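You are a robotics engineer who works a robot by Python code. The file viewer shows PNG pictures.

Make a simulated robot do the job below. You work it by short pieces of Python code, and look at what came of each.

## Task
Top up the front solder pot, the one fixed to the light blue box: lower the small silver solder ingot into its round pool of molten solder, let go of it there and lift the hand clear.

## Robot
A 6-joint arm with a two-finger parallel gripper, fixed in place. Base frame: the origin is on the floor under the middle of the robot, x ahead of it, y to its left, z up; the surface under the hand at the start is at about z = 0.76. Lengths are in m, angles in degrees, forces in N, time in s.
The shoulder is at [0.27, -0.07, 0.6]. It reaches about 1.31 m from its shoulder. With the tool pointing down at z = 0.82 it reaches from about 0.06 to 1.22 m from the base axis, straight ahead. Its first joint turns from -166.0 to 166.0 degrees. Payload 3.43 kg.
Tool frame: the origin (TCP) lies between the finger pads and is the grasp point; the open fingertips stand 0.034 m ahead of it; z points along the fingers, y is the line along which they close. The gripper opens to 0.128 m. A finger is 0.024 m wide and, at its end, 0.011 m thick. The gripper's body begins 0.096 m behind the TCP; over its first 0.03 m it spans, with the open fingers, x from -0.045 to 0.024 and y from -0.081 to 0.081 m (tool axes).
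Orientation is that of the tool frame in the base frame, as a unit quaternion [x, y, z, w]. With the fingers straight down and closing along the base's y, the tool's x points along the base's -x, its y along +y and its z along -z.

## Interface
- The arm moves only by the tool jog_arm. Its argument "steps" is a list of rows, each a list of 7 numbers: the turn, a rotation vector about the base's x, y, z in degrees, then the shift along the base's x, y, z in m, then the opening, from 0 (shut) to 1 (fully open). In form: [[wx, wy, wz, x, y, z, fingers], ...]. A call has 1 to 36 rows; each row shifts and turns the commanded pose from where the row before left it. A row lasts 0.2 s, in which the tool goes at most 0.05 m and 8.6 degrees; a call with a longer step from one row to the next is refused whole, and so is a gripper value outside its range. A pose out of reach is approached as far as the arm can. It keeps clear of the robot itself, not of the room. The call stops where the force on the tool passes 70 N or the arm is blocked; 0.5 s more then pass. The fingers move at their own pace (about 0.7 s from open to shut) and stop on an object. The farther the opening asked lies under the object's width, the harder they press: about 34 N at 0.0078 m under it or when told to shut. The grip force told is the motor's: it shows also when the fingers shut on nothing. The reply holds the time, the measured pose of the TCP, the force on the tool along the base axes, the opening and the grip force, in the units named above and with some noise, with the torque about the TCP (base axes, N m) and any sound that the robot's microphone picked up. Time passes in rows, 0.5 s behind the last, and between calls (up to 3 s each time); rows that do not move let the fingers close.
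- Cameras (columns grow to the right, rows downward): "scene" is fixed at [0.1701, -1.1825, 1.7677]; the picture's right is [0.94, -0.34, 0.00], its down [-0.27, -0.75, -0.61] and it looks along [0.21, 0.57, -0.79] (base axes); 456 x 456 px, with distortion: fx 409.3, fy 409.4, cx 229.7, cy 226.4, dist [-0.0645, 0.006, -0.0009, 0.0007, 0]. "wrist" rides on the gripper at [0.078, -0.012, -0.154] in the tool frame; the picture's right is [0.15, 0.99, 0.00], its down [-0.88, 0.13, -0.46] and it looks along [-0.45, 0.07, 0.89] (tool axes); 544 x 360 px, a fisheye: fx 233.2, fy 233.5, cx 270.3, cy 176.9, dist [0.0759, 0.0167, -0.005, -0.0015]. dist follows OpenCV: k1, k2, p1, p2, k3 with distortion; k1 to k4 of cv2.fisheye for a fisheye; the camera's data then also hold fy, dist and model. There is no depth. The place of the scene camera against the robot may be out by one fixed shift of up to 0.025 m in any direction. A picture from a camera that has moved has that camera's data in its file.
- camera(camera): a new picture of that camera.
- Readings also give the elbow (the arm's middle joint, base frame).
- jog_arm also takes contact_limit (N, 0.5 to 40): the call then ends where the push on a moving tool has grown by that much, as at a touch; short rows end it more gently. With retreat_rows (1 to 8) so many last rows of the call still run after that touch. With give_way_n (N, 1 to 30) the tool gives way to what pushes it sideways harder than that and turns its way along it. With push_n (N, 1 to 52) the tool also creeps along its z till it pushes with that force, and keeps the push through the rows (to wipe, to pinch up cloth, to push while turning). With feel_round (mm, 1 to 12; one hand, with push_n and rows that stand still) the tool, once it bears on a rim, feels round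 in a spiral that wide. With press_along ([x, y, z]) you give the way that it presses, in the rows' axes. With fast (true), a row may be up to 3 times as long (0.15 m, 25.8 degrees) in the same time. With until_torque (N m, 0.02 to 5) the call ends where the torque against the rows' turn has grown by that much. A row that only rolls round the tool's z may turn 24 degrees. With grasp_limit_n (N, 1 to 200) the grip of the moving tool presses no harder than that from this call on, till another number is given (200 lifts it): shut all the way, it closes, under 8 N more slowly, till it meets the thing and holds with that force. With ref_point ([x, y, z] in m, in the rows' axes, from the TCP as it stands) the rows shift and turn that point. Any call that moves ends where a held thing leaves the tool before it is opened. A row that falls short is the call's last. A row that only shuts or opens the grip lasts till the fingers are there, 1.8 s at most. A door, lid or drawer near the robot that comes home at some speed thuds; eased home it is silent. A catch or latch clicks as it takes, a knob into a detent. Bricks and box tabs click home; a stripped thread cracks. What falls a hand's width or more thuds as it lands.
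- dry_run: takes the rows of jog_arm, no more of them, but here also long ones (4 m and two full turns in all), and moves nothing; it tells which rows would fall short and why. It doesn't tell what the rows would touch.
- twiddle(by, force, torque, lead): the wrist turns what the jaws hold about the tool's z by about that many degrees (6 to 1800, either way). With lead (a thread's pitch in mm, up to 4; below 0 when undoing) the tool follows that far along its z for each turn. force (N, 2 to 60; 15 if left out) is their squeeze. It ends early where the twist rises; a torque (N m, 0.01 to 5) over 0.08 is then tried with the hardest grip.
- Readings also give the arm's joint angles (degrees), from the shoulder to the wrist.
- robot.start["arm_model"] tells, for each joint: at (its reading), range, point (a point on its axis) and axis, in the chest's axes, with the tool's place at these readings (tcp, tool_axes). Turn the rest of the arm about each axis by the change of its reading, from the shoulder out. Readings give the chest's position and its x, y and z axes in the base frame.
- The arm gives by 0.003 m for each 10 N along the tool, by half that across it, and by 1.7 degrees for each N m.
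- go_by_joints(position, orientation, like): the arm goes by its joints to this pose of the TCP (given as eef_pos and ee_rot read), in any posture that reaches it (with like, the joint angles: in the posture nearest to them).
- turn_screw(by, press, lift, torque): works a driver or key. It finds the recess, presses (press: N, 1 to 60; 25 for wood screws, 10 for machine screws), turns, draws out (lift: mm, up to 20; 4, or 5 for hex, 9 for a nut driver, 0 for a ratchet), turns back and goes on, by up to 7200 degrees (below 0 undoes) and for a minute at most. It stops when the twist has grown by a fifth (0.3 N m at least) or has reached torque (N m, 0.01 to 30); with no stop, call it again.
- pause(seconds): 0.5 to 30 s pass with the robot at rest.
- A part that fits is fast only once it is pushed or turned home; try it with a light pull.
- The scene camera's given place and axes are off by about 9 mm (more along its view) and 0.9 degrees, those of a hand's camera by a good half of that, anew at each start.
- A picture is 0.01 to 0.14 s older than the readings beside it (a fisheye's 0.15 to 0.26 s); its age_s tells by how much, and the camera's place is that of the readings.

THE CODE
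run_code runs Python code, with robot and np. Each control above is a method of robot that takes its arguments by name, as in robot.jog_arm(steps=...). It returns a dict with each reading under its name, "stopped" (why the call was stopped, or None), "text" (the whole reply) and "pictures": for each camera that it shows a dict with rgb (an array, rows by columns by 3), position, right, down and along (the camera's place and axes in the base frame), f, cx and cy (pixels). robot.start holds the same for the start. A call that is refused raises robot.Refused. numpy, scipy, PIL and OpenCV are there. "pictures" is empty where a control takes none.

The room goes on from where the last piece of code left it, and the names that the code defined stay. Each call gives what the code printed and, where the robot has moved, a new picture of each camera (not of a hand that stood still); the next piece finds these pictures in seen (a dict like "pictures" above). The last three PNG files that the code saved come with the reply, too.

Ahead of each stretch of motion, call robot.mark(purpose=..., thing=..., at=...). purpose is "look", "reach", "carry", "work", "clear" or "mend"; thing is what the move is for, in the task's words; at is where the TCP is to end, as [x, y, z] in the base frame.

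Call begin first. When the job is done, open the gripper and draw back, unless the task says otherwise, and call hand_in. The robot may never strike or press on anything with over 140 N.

Request:
begin()

```text
The code runs in /workdir/runs/start0.
t: 0.0
eef_pos: [0.9914, -0.0291, 0.9266]
ee_rot: [0.0, 1.0, 0.0, -0.001]
wrist_force: [-0.1, 0.0, -0.2]
wrist_torque: [-0.03, 0.0, -0.03]
width: 0.1282
finger_force: 0.0
joint angles: [-3.3, 19.6, 0.0, 69.0, 0.0, 91.3, 3.3]
elbow: [0.5055, -0.0545, 1.1275]
chest position: [0.2712, -0.0, 0.5987]
chest axes: [[1.0, 0.0, -0.0019], [0.0, 1.0, 0.0006], [0.0019, -0.0006, 1.0]]
at 0 s; pictures: scene, wrist
```

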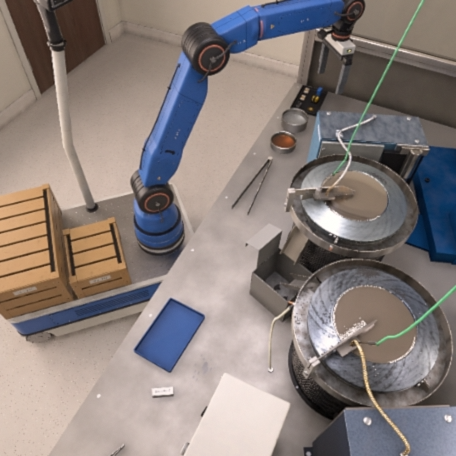

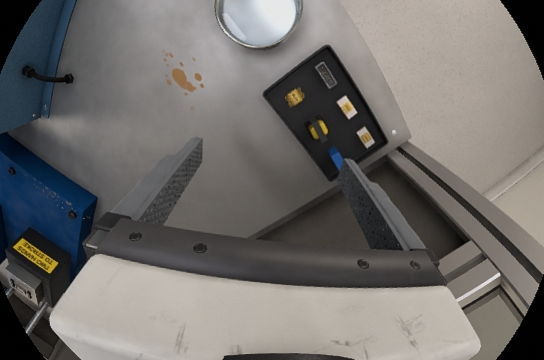

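```python
from PIL import Image
import cv2
print(robot.start.keys())
for k,v in robot.start.items():
    if k not in('pictures',): print(k,v)
P=robot.start['pictures']
for c in P:
    print(c,{k:v for k,v in P[c].items() if k!='rgb'})
Image.fromarray(P['scene']['rgb']).resize((1368,1368),Image.LANCZOS).save('s.png')
Image.fromarray(P['wrist']['rgb']).resize((1632,1080),Image.LANCZOS).save('w.png')
```

```text
dict_keys(['stopped', 'text', 't', 'eef_pos', 'ee_rot', 'wrist_force', 'wrist_torque', 'width', 'finger_force', 'joint angles', 'elbow', 'chest position', 'chest axes', 'pictures', 'arm_model'])
stopped None
text t: 0.0
eef_pos: [0.9914, -0.0291, 0.9266]
ee_rot: [0.0, 1.0, 0.0, -0.001]
wrist_force: [-0.1, 0.0, -0.2]
wrist_torque: [-0.03, 0.0, -0.03]
width: 0.1282
finger_force: 0.0
joint angles: [-3.3, 19.6, 0.0, 69.0, 0.0, 91.3, 3.3]
elbow: [0.5055, -0.0545, 1.1275]
chest position: [0.2712, -0.0, 0.5987]
chest axes: [[1.0, 0.0, -0.0019], [0.0, 1.0, 0.0006], [0.0019, -0.0006, 1.0]]
t 0.0
eef_pos [0.9914, -0.0291, 0.9266]
ee_rot [0.0, 1.0, 0.0, -0.001]
wrist_force [-0.1, 0.0, -0.2]
wrist_torque [-0.03, 0.0, -0.03]
width 0.1282
finger_force 0.0
joint angles [-3.3, 19.6, 0.0, 69.0, 0.0, 91.3, 3.3]
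elbow [0.5055, -0.0545, 1.1275]
chest position [0.2712, -0.0, 0.5987]
chest axes [[1.0, 0.0, -0.0019], [0.0, 1.0, 0.0006], [0.0019, -0.0006, 1.0]]
arm_model {'at': [-3.28, 19.64, 0.0, 69.01, -0.01, 91.29, 3.28], 'range': [[-164.0, 164.0], [-84.0, 118.0], [0.0, 0.0], [2.0, 147.0], [-164.0, 164.0], [-115.0, 115.0], [-172.0, 172.0]], 'point': [[-0.0008, -0.0697, -0.1632], [-0.0012, -0.0696, 0.0018], [0.0561, -0.0663, 0.1636], [0.2321, -0.0559, 0.5262], [0.3867, -0.047, 0.5751], [0.7176, -0.0281, 0.5835], [0.7178, -0.0281, 0.5135]], 'axis': [[0.0019, -0.0006, -1.0], [-0.0572, 0.9984, -0.0007], [0.0, 0.0, 0.0], [-0.0572, 0.9984, -0.0007], [0.998, 0.0572, 0.0254], [-0.0572, 0.9984, -0.0008], [0.003, -0.0006, -1.0]], 'slides': [False, False, False, False, False, False, False], 'tcp': [0.7184, -0.0282, 0.3325], 'tool_axes': [[-1.0, 0.0, -0.003], [0.0, 1.0, -0.0006], [0.003, -0.0006, -1.0]]}
scene {'position': array([ 0.1701, -1.1825,  1.7677]), 'right': array([ 0.9391, -0.3436,  0.    ]), 'down': array([-0.2728, -0.7455, -0.6082]), 'along': array([ 0.209 ,  0.5711, -0.7938]), 'f': 409.3, 'cx': 229.7, 'cy': 226.4, 'fy': 409.4, 'dist': array([-0.0645,  0.006 , -0.0009,  0.0007,  0.    ]), 'model': 'radial', 'age_s': 0.075}
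wrist {'position': array([ 0.9159, -0.0412,  1.0804]), 'right': array([-0.1464,  0.9892,  0.0021]), 'down': array([0.8807, 0.1294, 0.4556]), 'along': array([ 0.4504,  0.0685, -0.8902]), 'f': 233.2, 'cx': 270.3, 'cy': 176.9, 'fy': 233.5, 'dist': array([ 0.0759,  0.0167, -0.005 , -0.0015]), 'model': 'fisheye', 'age_s': 0.245}
at 0 s; pictures: s.png, w.png
```

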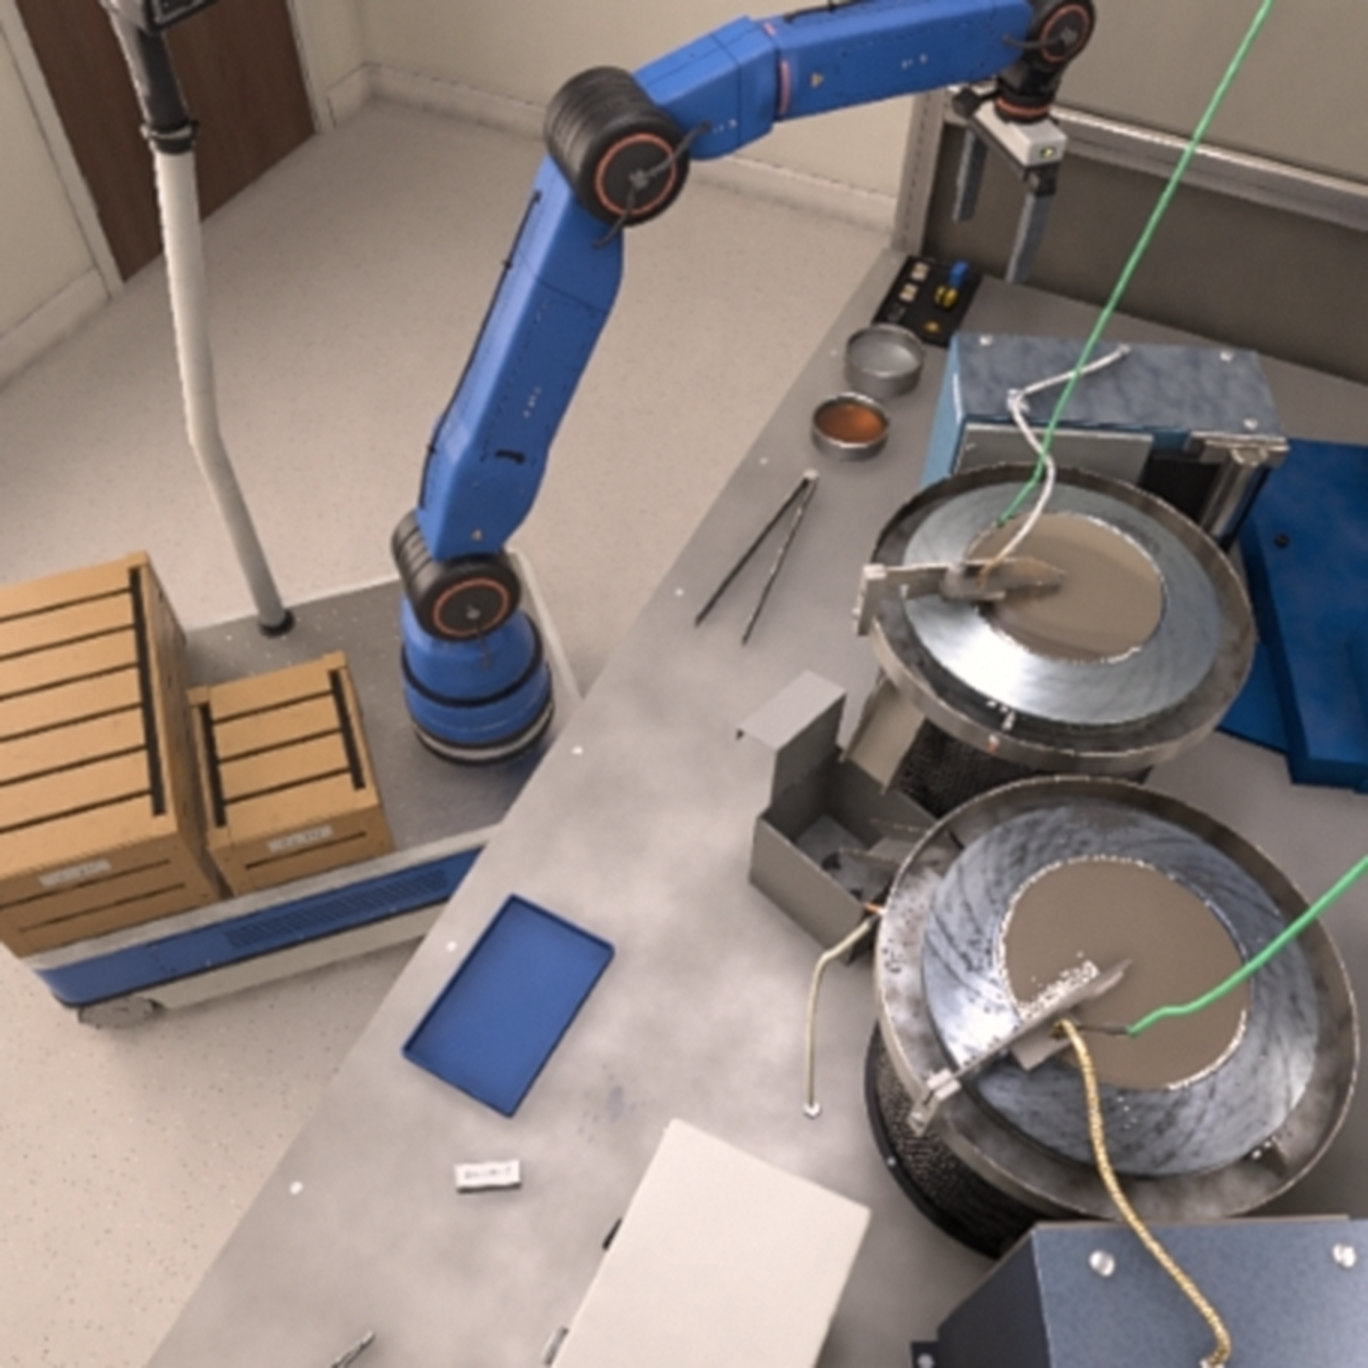

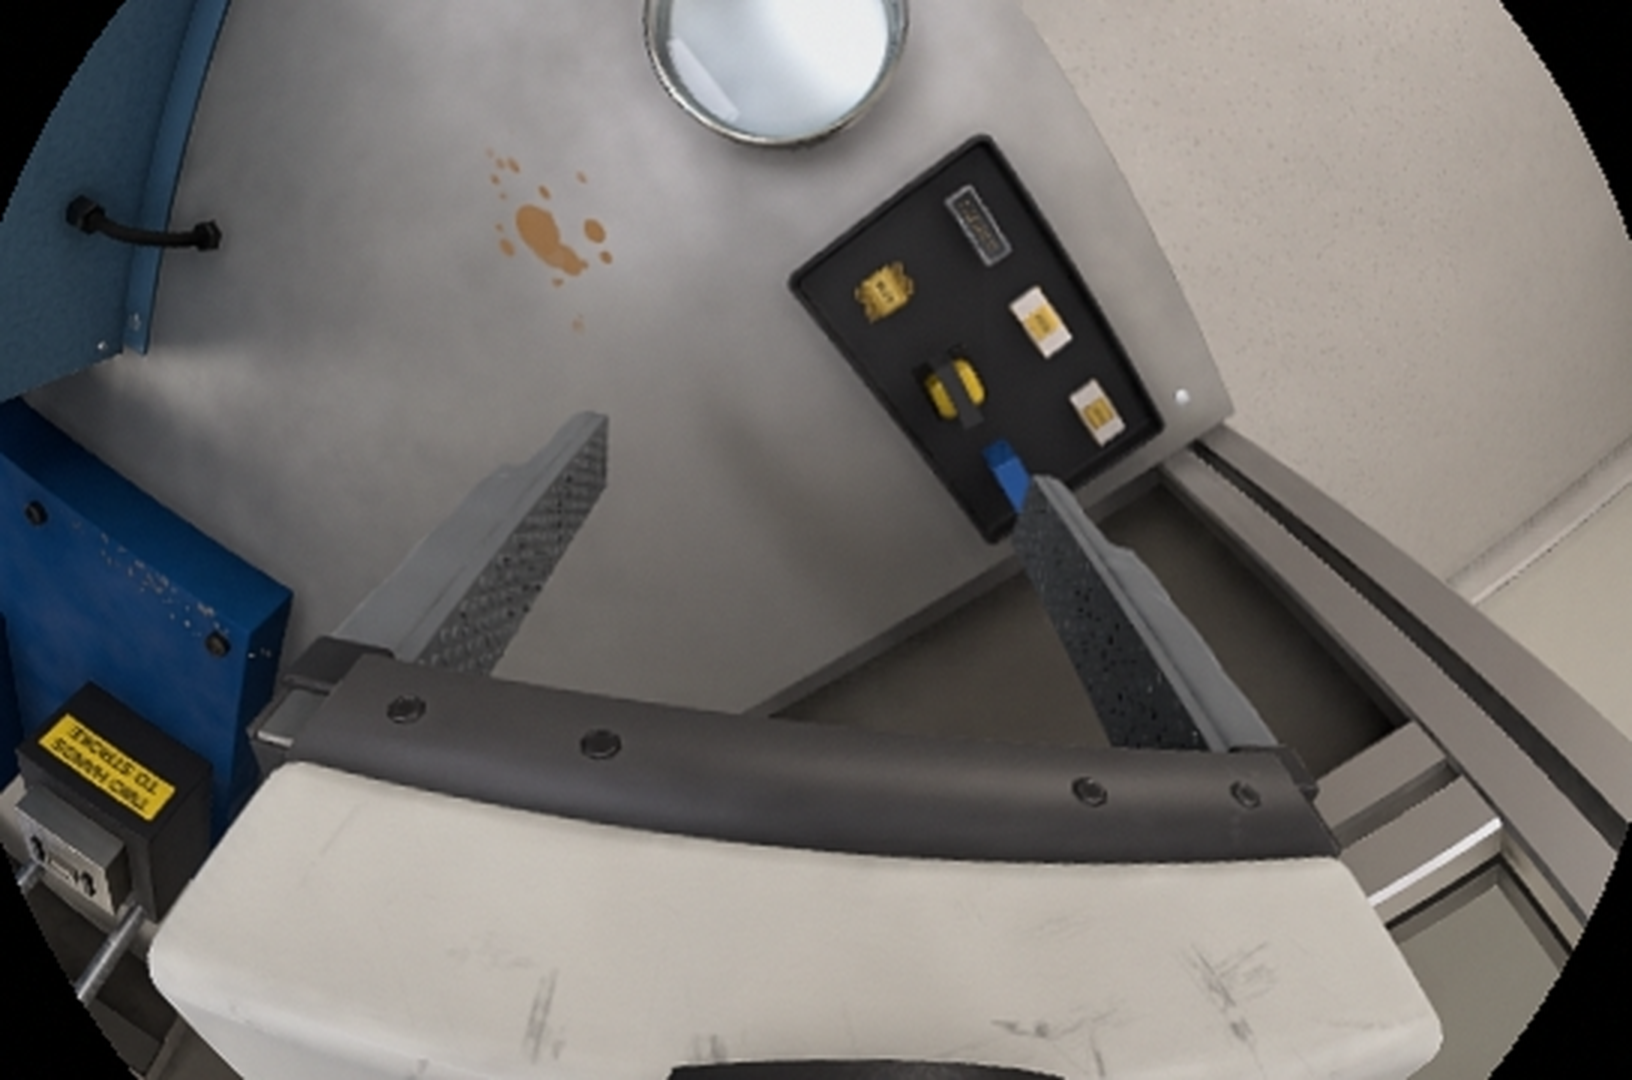

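```python
from scipy.spatial.transform import Rotation as R
def Kof(c): return np.array([[c['f'],0,c['cx']],[0,c['fy'],c['cy']],[0,0,1.]])
def Rof(c): return np.stack([c['right'],c['down'],c['along']],1)
def ray(c,u,v):
    p=np.array([[[u,v]]],float)
    if c['model']=='fisheye': q=cv2.fisheye.undistortPoints(p,Kof(c),np.array(c['dist'],float))[0,0]
    else: q=cv2.undistortPoints(p,Kof(c),np.array(c['dist'],float))[0,0]
    d=Rof(c)@np.array([q[0],q[1],1]); return d/np.linalg.norm(d)
def onz(c,u,v,z):
    d=ray(c,u,v); o=np.array(c['position']); return o+d*(z-o[2])/d[2]
def proj(c,X):
    X=np.atleast_2d(np.array(X,float)); Y=(X-c['position'])@Rof(c)
    if c['model']=='fisheye':
        r=np.hypot(Y[:,0],Y[:,1]); th=np.arctan2(r,Y[:,2]); k=c['dist']
        td=th*(1+k[0]*th**2+k[1]*th**4+k[2]*th**6+k[3]*th**8)
        return np.stack([c['cx']+c['f']*td*Y[:,0]/r,c['cy']+c['fy']*td*Y[:,1]/r],1)
    return cv2.projectPoints(Y,np.zeros(3),np.zeros(3),Kof(c),np.array(c['dist'],float))[0][:,0]
def tri(obs):
    A=np.zeros((3,3));b=np.zeros(3)
    for c,u,v in obs:
        d=ray(c,u,v);M=np.eye(3)-np.outer(d,d);A+=M;b+=M@c['position']
    X=np.linalg.solve(A,b)
    return X,[np.round(proj(c,X)[0]-[u,v],1) for c,u,v in obs]
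def avg(cam,n=8):
    L=[robot.camera(camera=cam)['pictures'][cam] for i in range(n)]
    c=dict(L[-1]); c['rgb']=np.mean([l['rgb'].astype(float) for l in L],0).round().astype(np.uint8); return c
def crop(c,x0,y0,x1,y1,s,name,grid=10):
    from PIL import ImageDraw
    im=Image.fromarray(c['rgb'][y0:y1,x0:x1]).resize(((x1-x0)*s,(y1-y0)*s),Image.BICUBIC)
    d=ImageDraw.Draw(im)
    if grid:
        for x in range((x0//grid+1)*grid,x1,grid):
            X=(x-x0+.5)*s; d.line([(X,0),(X,8)],fill='red'); d.text((X+2,8),str(x),fill='red')
        for y in range((y0//grid+1)*grid,y1,grid):
            Y=(y-y0+.5)*s; d.line([(0,Y),(8,Y)],fill='red'); d.text((10,Y-4),str(y),fill='red')
    im.save(name); return im
np.set_printoptions(precision=4,suppress=True)
S0=avg('scene',10); W0=avg('wrist',4)
crop(S0,140,372,185,412,24,'a.png',5)
crop(S0,270,90,456,280,7,'b.png')
crop(S0,240,240,456,456,6,'c.png')
for n,(u,v) in dict(ingot=(162.3,391),tray=(169,334),tin=(294,121),tweez=(269,158)).items(): print(n,onz(S0,u,v,0.765))
print(proj(S0,[[0.9914,-0.0291-0.069,0.9266-0.034],[0.9914,-0.0291+0.069,0.9266-0.034]]))
```

```text
ingot [ 0.1133 -0.8701  0.765 ]
tray [ 0.1665 -0.736   0.765 ]
tin [ 0.8441 -0.0644  0.765 ]
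tweez [ 0.67   -0.2221  0.765 ]
[[338.4114  89.9628]
 [320.5937  70.3246]]
at 0 s; pictures: a.png, b.png, c.png
```

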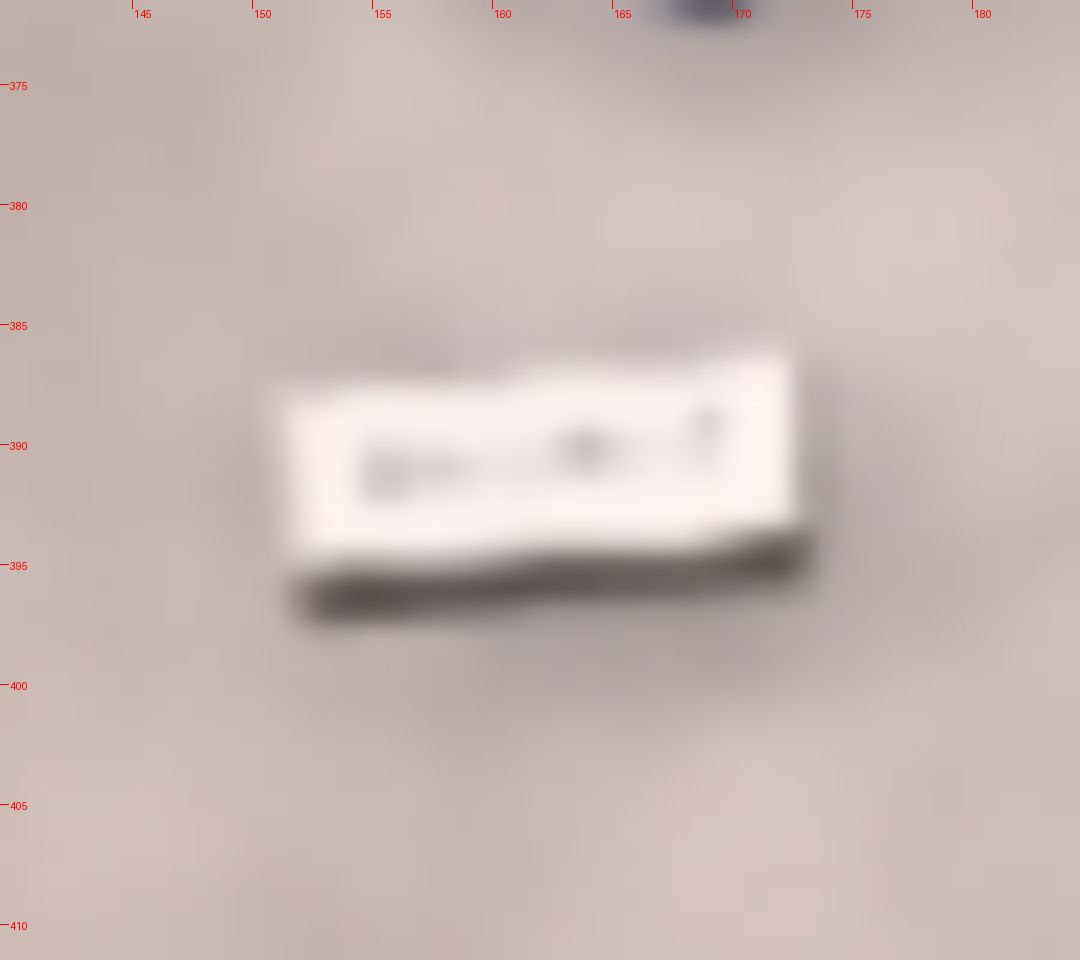

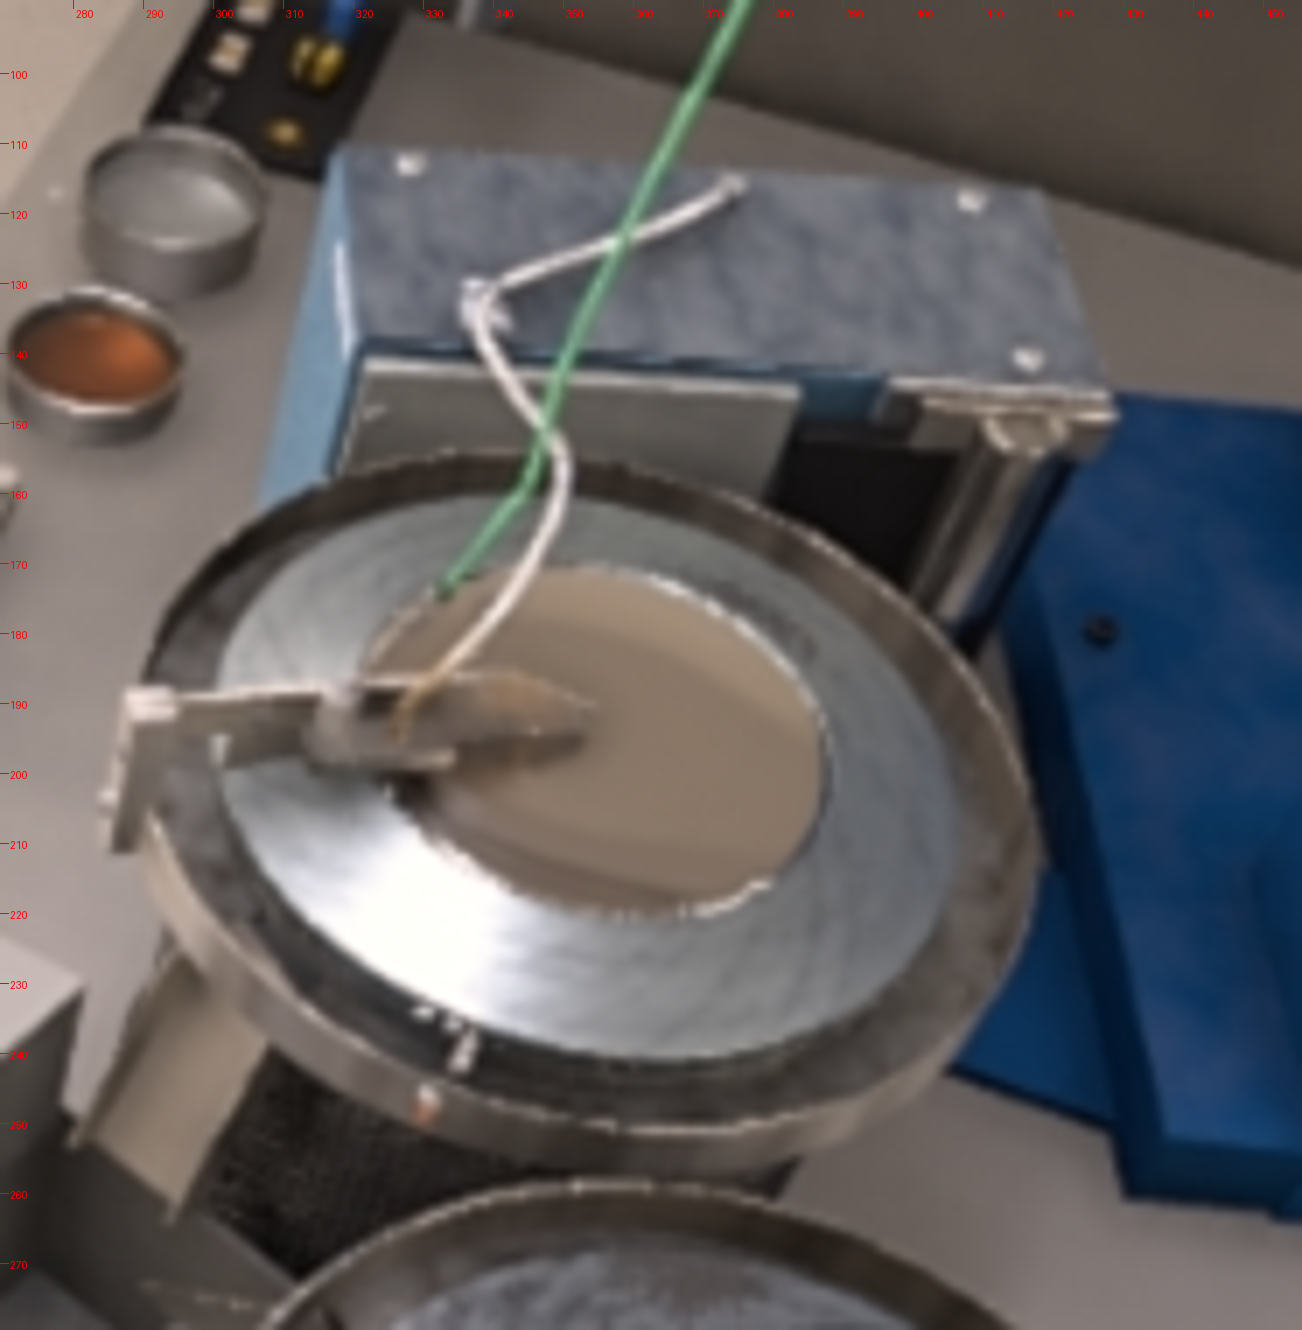

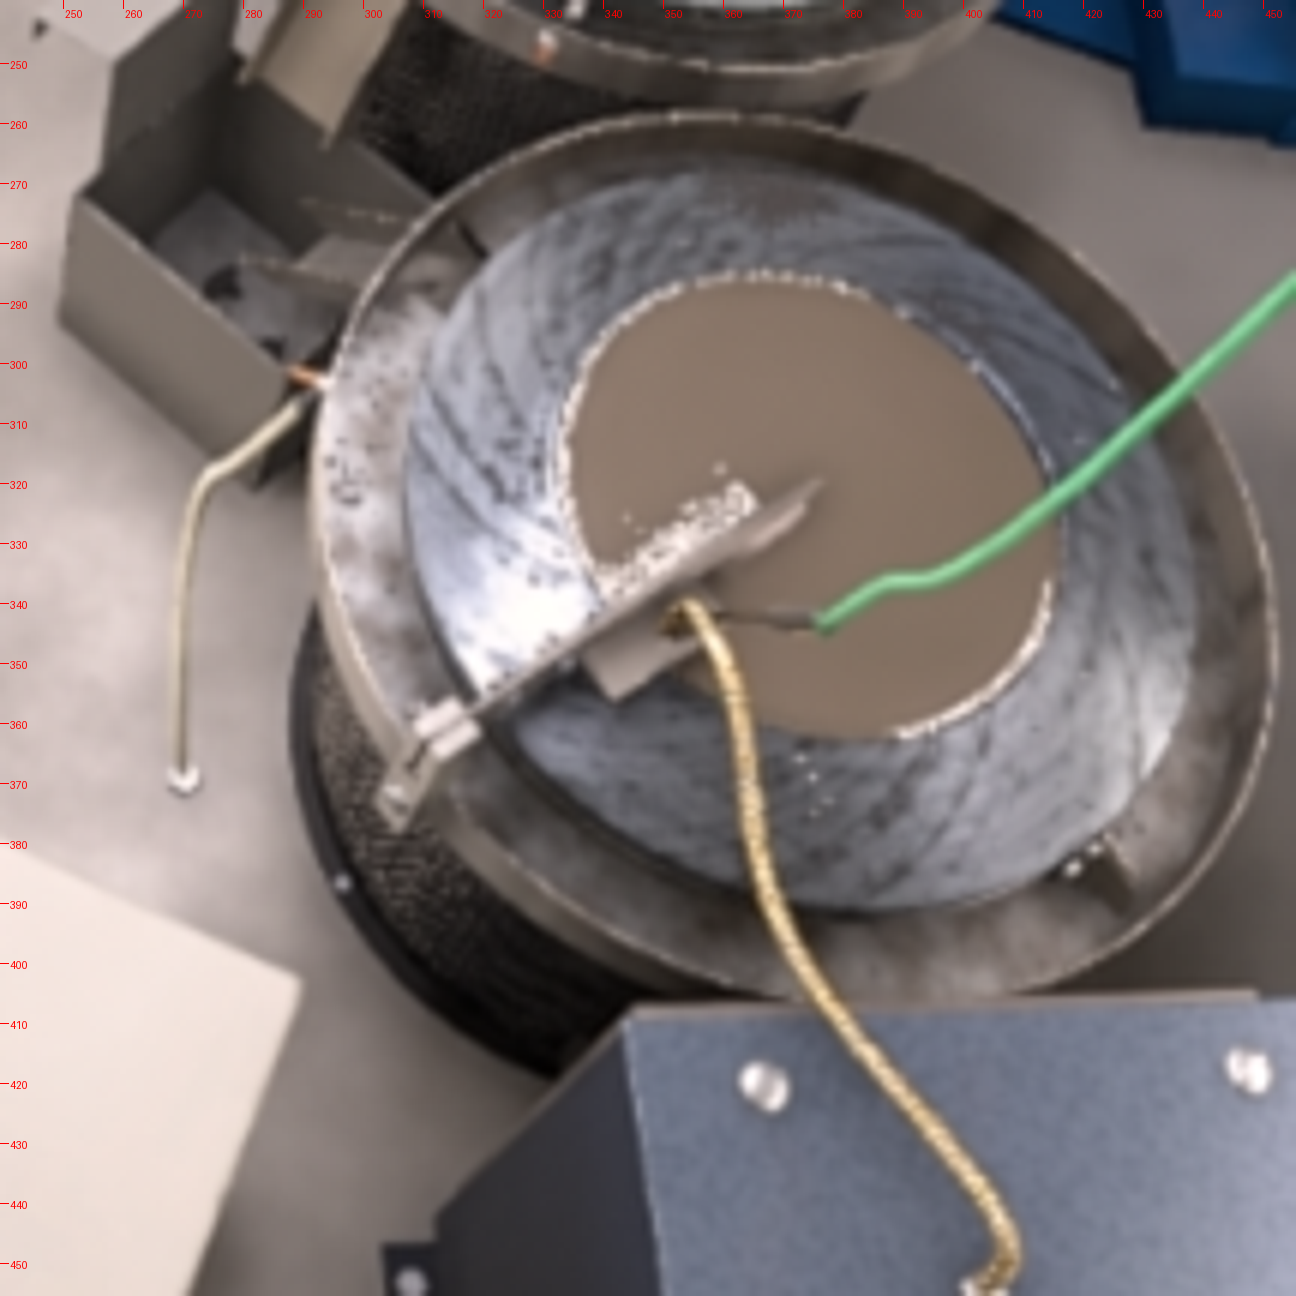

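```python
from scipy.optimize import least_squares
def b2(x,y): return (270+x/7-.5,90+y/7-.5)
def c2(x,y): return (240+x/6-.5,240+y/6-.5)
def s2(x,y): return (x/3-.5+1/6,y/3-.5+1/6)
def circ(c,pts,z):
    X=np.array([onz(c,u,v,z)[:2] for u,v in pts])
    r=least_squares(lambda p:np.hypot(*(X-p[:2]).T)-p[2],[*X.mean(0),.1])
    return r.x,np.abs(r.fun).max()
base2=[c2(*p) for p in [(312,610),(295,660),(290,720),(300,800),(330,880),(380,960),(440,1015),(500,1058),(550,1082)]]
print('base2',circ(S0,base2,0.765))
rim2=[c2(*p) for p in [(700,115),(560,140),(440,210),(350,330),(312,470),(335,620),(520,870),(700,980),(1150,905),(1250,780),(1276,650),(1230,450),(1080,260),(900,150)]]
rim1=[b2(*p) for p in [(500,452),(330,482),(210,565),(148,670),(160,850),(270,985),(430,1085),(660,1130),(860,1090),(990,980),(1035,830),(970,660),(820,530),(660,470)]]
pool1=[b2(*p) for p in [(560,565),(440,595),(365,665),(450,850),(540,898),(650,916),(760,888),(815,820),(825,740),(780,650),(680,585)]]
for z in [.85,.9,.95,1.0,1.05]:
    print(z,circ(S0,rim2,z),circ(S0,rim1,z),circ(S0,pool1,z))
print('edge',[onz(S0,*s2(*p),.76) for p in [(893,250),(580,700),(148,1366)]])
print('back',[onz(S0,*s2(*p),.76) for p in [(985,278),(1366,385)]])
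print('wrist box base',[onz(W0,*s2(*p),.76) for p in [(147,353),(228,0),(1235,412),(1182,397)]])
print('scene dot',onz(S0,*s2(832,352),.76))
for z in [.9,.95,1.0,1.05]:
    print(z,[onz(S0,*b2(*p),z) for p in [(337,148),(1040,188),(1110,385),(362,340)]])
print(tri([(S0,*b2(285,132)),(W0,*s2(884,291))]))
print(tri([(S0,*b2(230,52)),(W0,*s2(1042,322))]))
print(tri([(S0,*b2(318,62)),(W0,*s2(955,388))]))
print('ingot',[onz(S0,u,v,.772) for u,v in [(151.2,387.7),(172.5,386),(172.8,393.6),(151.6,395.2)]])
print('white',[onz(S0,*s2(*p),z) for z in (.8,.9) for p in [(675,1120),(870,1212),(553,1366),(812,1366)]])
```

```text
base2 (array([ 0.5548, -0.9618,  0.1412]), np.float64(0.0007342772527367258))
0.85 (array([ 0.6285, -0.9206,  0.1904]), np.float64(0.0030055837472932334)) (array([ 0.7963, -0.5476,  0.1918]), np.float64(0.0038270374936262563)) (array([ 0.8097, -0.5355,  0.1012]), np.float64(0.0029243092014220318))
0.9 (array([ 0.6035, -0.9349,  0.18  ]), np.float64(0.0028418274117410214)) (array([ 0.7622, -0.5822,  0.1814]), np.float64(0.0036185250451901685)) (array([ 0.7748, -0.5707,  0.0957]), np.float64(0.0027649810328461005))
0.95 (array([ 0.5785, -0.9492,  0.1696]), np.float64(0.0026780710788920636)) (array([ 0.728 , -0.6168,  0.1709]), np.float64(0.0034100125935486725)) (array([ 0.74  , -0.606 ,  0.0902]), np.float64(0.0026056528640572563))
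1.0 (array([ 0.5535, -0.9634,  0.1593]), np.float64(0.002514314743923829)) (array([ 0.6939, -0.6514,  0.1605]), np.float64(0.003201500144120545)) (array([ 0.7051, -0.6412,  0.0847]), np.float64(0.0024463246962959234))
1.05 (array([ 0.5286, -0.9777,  0.1489]), np.float64(0.0023505584093316823)) (array([ 0.6598, -0.686 ,  0.15  ]), np.float64(0.0029929876951181877)) (array([ 0.6703, -0.6765,  0.0791]), np.float64(0.0022869965282057425))
edge [array([0.9739, 0.1703, 0.76  ]), array([ 0.321 , -0.4428,  0.76  ]), array([-0.1632, -0.9216,  0.76  ])]
back [array([1.0657, 0.0657, 0.76  ]), array([ 1.4278, -0.3057,  0.76  ])]
wrist box base [array([ 1.0189, -0.4158,  0.76  ]), array([ 0.8335, -0.3383,  0.76  ]), array([0.9765, 0.1918, 0.76  ]), array([0.9751, 0.1576, 0.76  ])]
scene dot [ 0.7953 -0.0137  0.76  ]
0.9 [array([ 0.855 , -0.1912,  0.9   ]), array([ 1.1699, -0.3337,  0.9   ]), array([ 1.1115, -0.4662,  0.9   ]), array([ 0.7983, -0.3231,  0.9   ])]
0.95 [array([ 0.8155, -0.2483,  0.95  ]), array([ 1.1123, -0.3826,  0.95  ]), array([ 1.0573, -0.5075,  0.95  ]), array([ 0.7621, -0.3727,  0.95  ])]
1.0 [array([ 0.776 , -0.3055,  1.    ]), array([ 1.0547, -0.4315,  1.    ]), array([ 1.003 , -0.5487,  1.    ]), array([ 0.7259, -0.4222,  1.    ])]
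1.05 [array([ 0.7366, -0.3626,  1.05  ]), array([ 0.9971, -0.4804,  1.05  ]), array([ 0.9488, -0.59  ,  1.05  ]), array([ 0.6897, -0.4717,  1.05  ])]
(array([ 0.952 , -0.0001,  0.7523]), [array([0.6, 0. ]), array([ 1.1, -1.2])])
(array([0.953 , 0.076 , 0.7562]), [array([0.4, 0.1]), array([ 0.8, -0.7])])
(array([0.9901, 0.0386, 0.7657]), [array([0.3, 0. ]), array([ 0.5, -0.6])])
ingot [array([ 0.0907, -0.8559,  0.772 ]), array([ 0.1396, -0.8691,  0.772 ]), array([ 0.1355, -0.8864,  0.772 ]), array([ 0.0873, -0.8732,  0.772 ])]
white [array([ 0.2643, -0.8904,  0.8   ]), array([ 0.3785, -1.0069,  0.8   ]), array([ 0.124 , -1.0262,  0.8   ]), array([ 0.2958, -1.0888,  0.8   ]), array([ 0.2546, -0.9206,  0.9   ]), array([ 0.357 , -1.0251,  0.9   ]), array([ 0.1288, -1.0423,  0.9   ]), array([ 0.2828, -1.0985,  0.9   ])]
at 0 s; pictures: none, as the robot has not moved
```

```python
R0=R.from_quat([0,1,0,0])
def Ryaw(y): return R.from_euler('z',y,degrees=True)*R0
cmd=dict(p=np.array(robot.start['eef_pos']),R=R.from_quat(robot.start['ee_rot']),g=1.0)
def bez(P,t):
    P=[np.array(p,float) for p in P]
    while len(P)>1: P=[(1-t)*a+t*b for a,b in zip(P[:-1],P[1:])]
    return P[0]
def plan(ctrl,Rend,g,vmax=0.046,ramp=3,gspan=(0,1),rspan=(0,1),st=None):
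    st=st or cmd
    pts=np.array([bez([st['p']]+list(ctrl),t) for t in np.linspace(0,1,400)])
    s=np.r_[0,np.cumsum(np.linalg.norm(np.diff(pts,axis=0),axis=1))]; L=s[-1]
    rv=(Rend*st['R'].inv()).as_rotvec(degrees=True)
    for n in range(2,37):
        w=np.array([min(1,(i+.7)/(ramp+.4),(n-1-i+.7)/(ramp+.4)) for i in range(n)]); w/=w.sum()
        if w.max()*L<=vmax and w.max()*np.linalg.norm(rv)/(rspan[1]-rspan[0])<=8: break
    f=np.r_[0,np.cumsum(w)]
    Q=np.stack([np.interp(f*L,s,pts[:,k]) for k in range(3)],1)
    fr=np.clip((f-rspan[0])/(rspan[1]-rspan[0]),0,1); fg=np.clip((f-gspan[0])/(gspan[1]-gspan[0]),0,1)
    rows=[[*map(float,rv*(fr[i+1]-fr[i])),*map(float,Q[i+1]-Q[i]),float(np.clip(st['g']+(g-st['g'])*fg[i+1],0,1))] for i in range(n)]
    return rows,Q
def run(rows,**k):
    r=robot.jog_arm(steps=rows,**k)
    if r['stopped']:
        cmd['p']=np.array(r['eef_pos']);cmd['R']=R.from_quat(r['ee_rot'])
    else:
        for w in rows:
            cmd['p']=cmd['p']+np.array(w[3:6]);cmd['R']=R.from_rotvec(w[:3],degrees=True)*cmd['R']
    cmd['g']=rows[-1][6]
    print(r['text']); return r
rows1,Q1=plan([(0.9,-0.06,1.08),(0.71,-0.24,1.17),(0.60,-0.39,1.16)],Ryaw(-6),0.45)
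print(len(rows1));print(Q1)
print(robot.dry_run(steps=rows1)['text'])
rows2,Q2=plan([(0.44,-0.56,1.15),(0.16,-0.81,1.04),(0.113,-0.871,0.89)],Ryaw(-15),0.4,st=dict(p=Q1[-1],R=Ryaw(-6),g=.45))
im=cv2.resize(S0['rgb'],None,fx=3,fy=3,interpolation=cv2.INTER_CUBIC)
for q in np.r_[Q1,Q2]:
    a,b,c=(proj(S0,[q-[0,0,.034],q+[0,0,.12],q+[0,0,.3]])+.5)*3
    cv2.line(im,tuple(a.astype(int)),tuple(c.astype(int)),(255,0,0),1)
    a,b=(proj(S0,[q+[.045,-.1,.12],q+[.045,.1,.12]])+.5)*3
    cv2.line(im,tuple(a.astype(int)),tuple(b.astype(int)),(255,255,0),1)
Image.fromarray(im).save('a.png')
```

```text
17
[[ 0.9914 -0.0291  0.9266]
 [ 0.9868 -0.0307  0.9341]
 [ 0.9751 -0.0357  0.9518]
 [ 0.9553 -0.0459  0.9781]
 [ 0.9286 -0.0625  1.0082]
 [ 0.9007 -0.0822  1.0351]
 [ 0.8719 -0.1045  1.0589]
 [ 0.8427 -0.1289  1.08  ]
 [ 0.8133 -0.1551  1.0985]
 [ 0.7838 -0.1827  1.1146]
 [ 0.7544 -0.2117  1.1283]
 [ 0.7251 -0.2418  1.1398]
 [ 0.6962 -0.273   1.1489]
 [ 0.6678 -0.3052  1.1556]
 [ 0.64   -0.3384  1.1596]
 [ 0.6185 -0.3655  1.1608]
 [ 0.6053 -0.3828  1.1604]
 [ 0.6    -0.39    1.16  ]]
every row is in reach
at 0 s; pictures: scene, wrist, a.png
```

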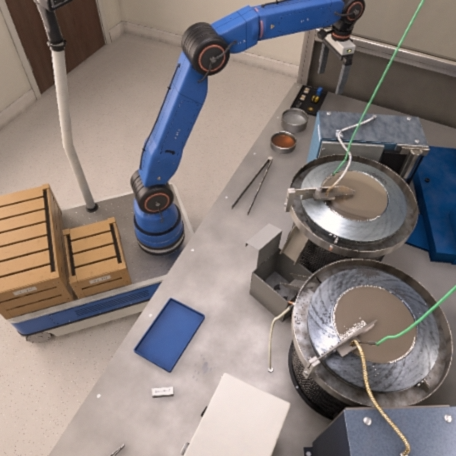

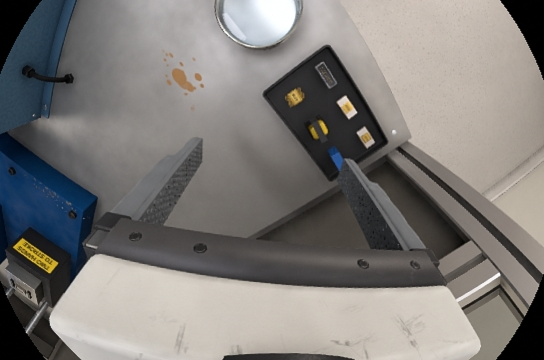

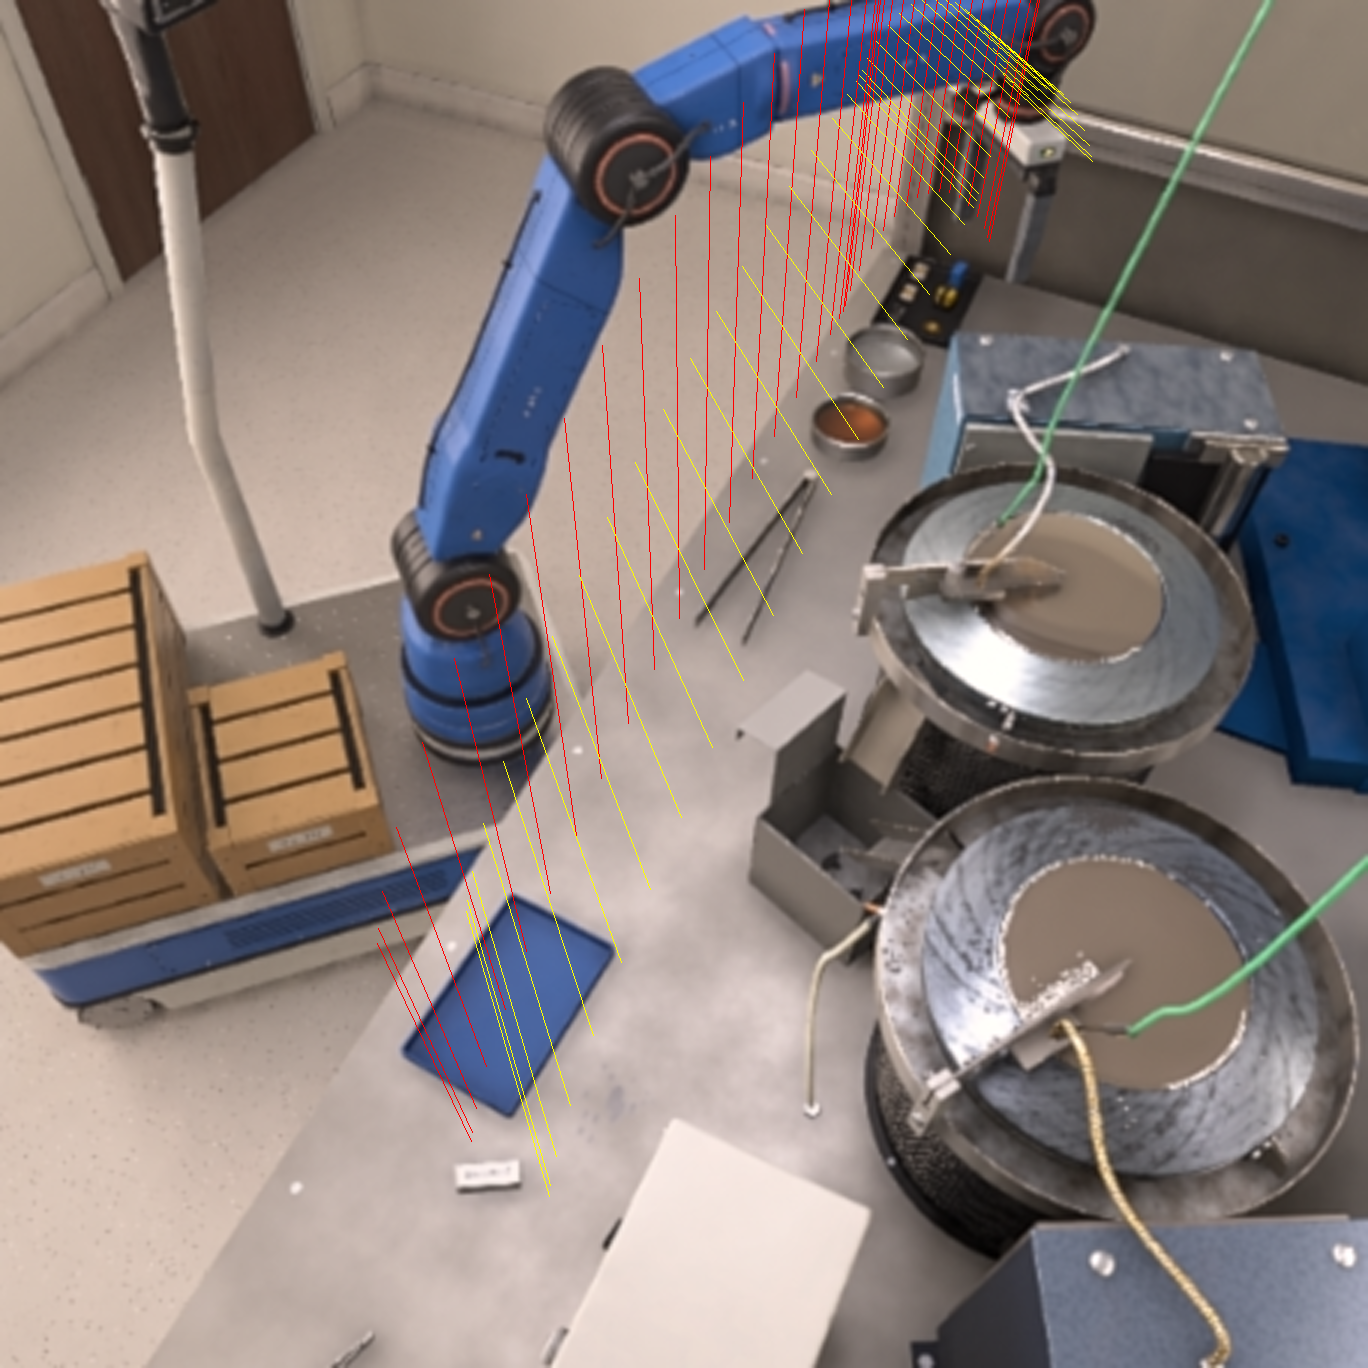

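```python
robot.mark(purpose="reach",thing="small silver solder ingot",at=[0.113,-0.871,0.80])
r=run(rows1)
W1=avg('wrist',6);S1=avg('scene',4)
crop(W1,0,0,544,360,3,'a.png',20)
crop(W1,0,40,260,300,5,'b.png',10)
```

```text
t: 4.6
eef_pos: [0.5982, -0.3897, 1.1628]
ee_rot: [0.051, 0.999, -0.001, -0.001]
wrist_force: [-0.3, -0.8, 0.8]
wrist_torque: [0.01, 0.02, 0.02]
width: 0.0581
finger_force: 0.1
joint angles: [44.1, -1.5, 0.0, 67.1, -0.2, 114.3, -38.2]
elbow: [0.2906, -0.0937, 1.1727]
joints allow a turn about the tool's z of: [210.0, -130.0]
chest position: [0.2708, -0.0004, 0.5988]
chest axes: [[1.0, -0.0001, -0.0013], [0.0001, 1.0, 0.0014], [0.0013, -0.0014, 1.0]]
at 5 s; pictures: scene, wrist, a.png, b.png
```

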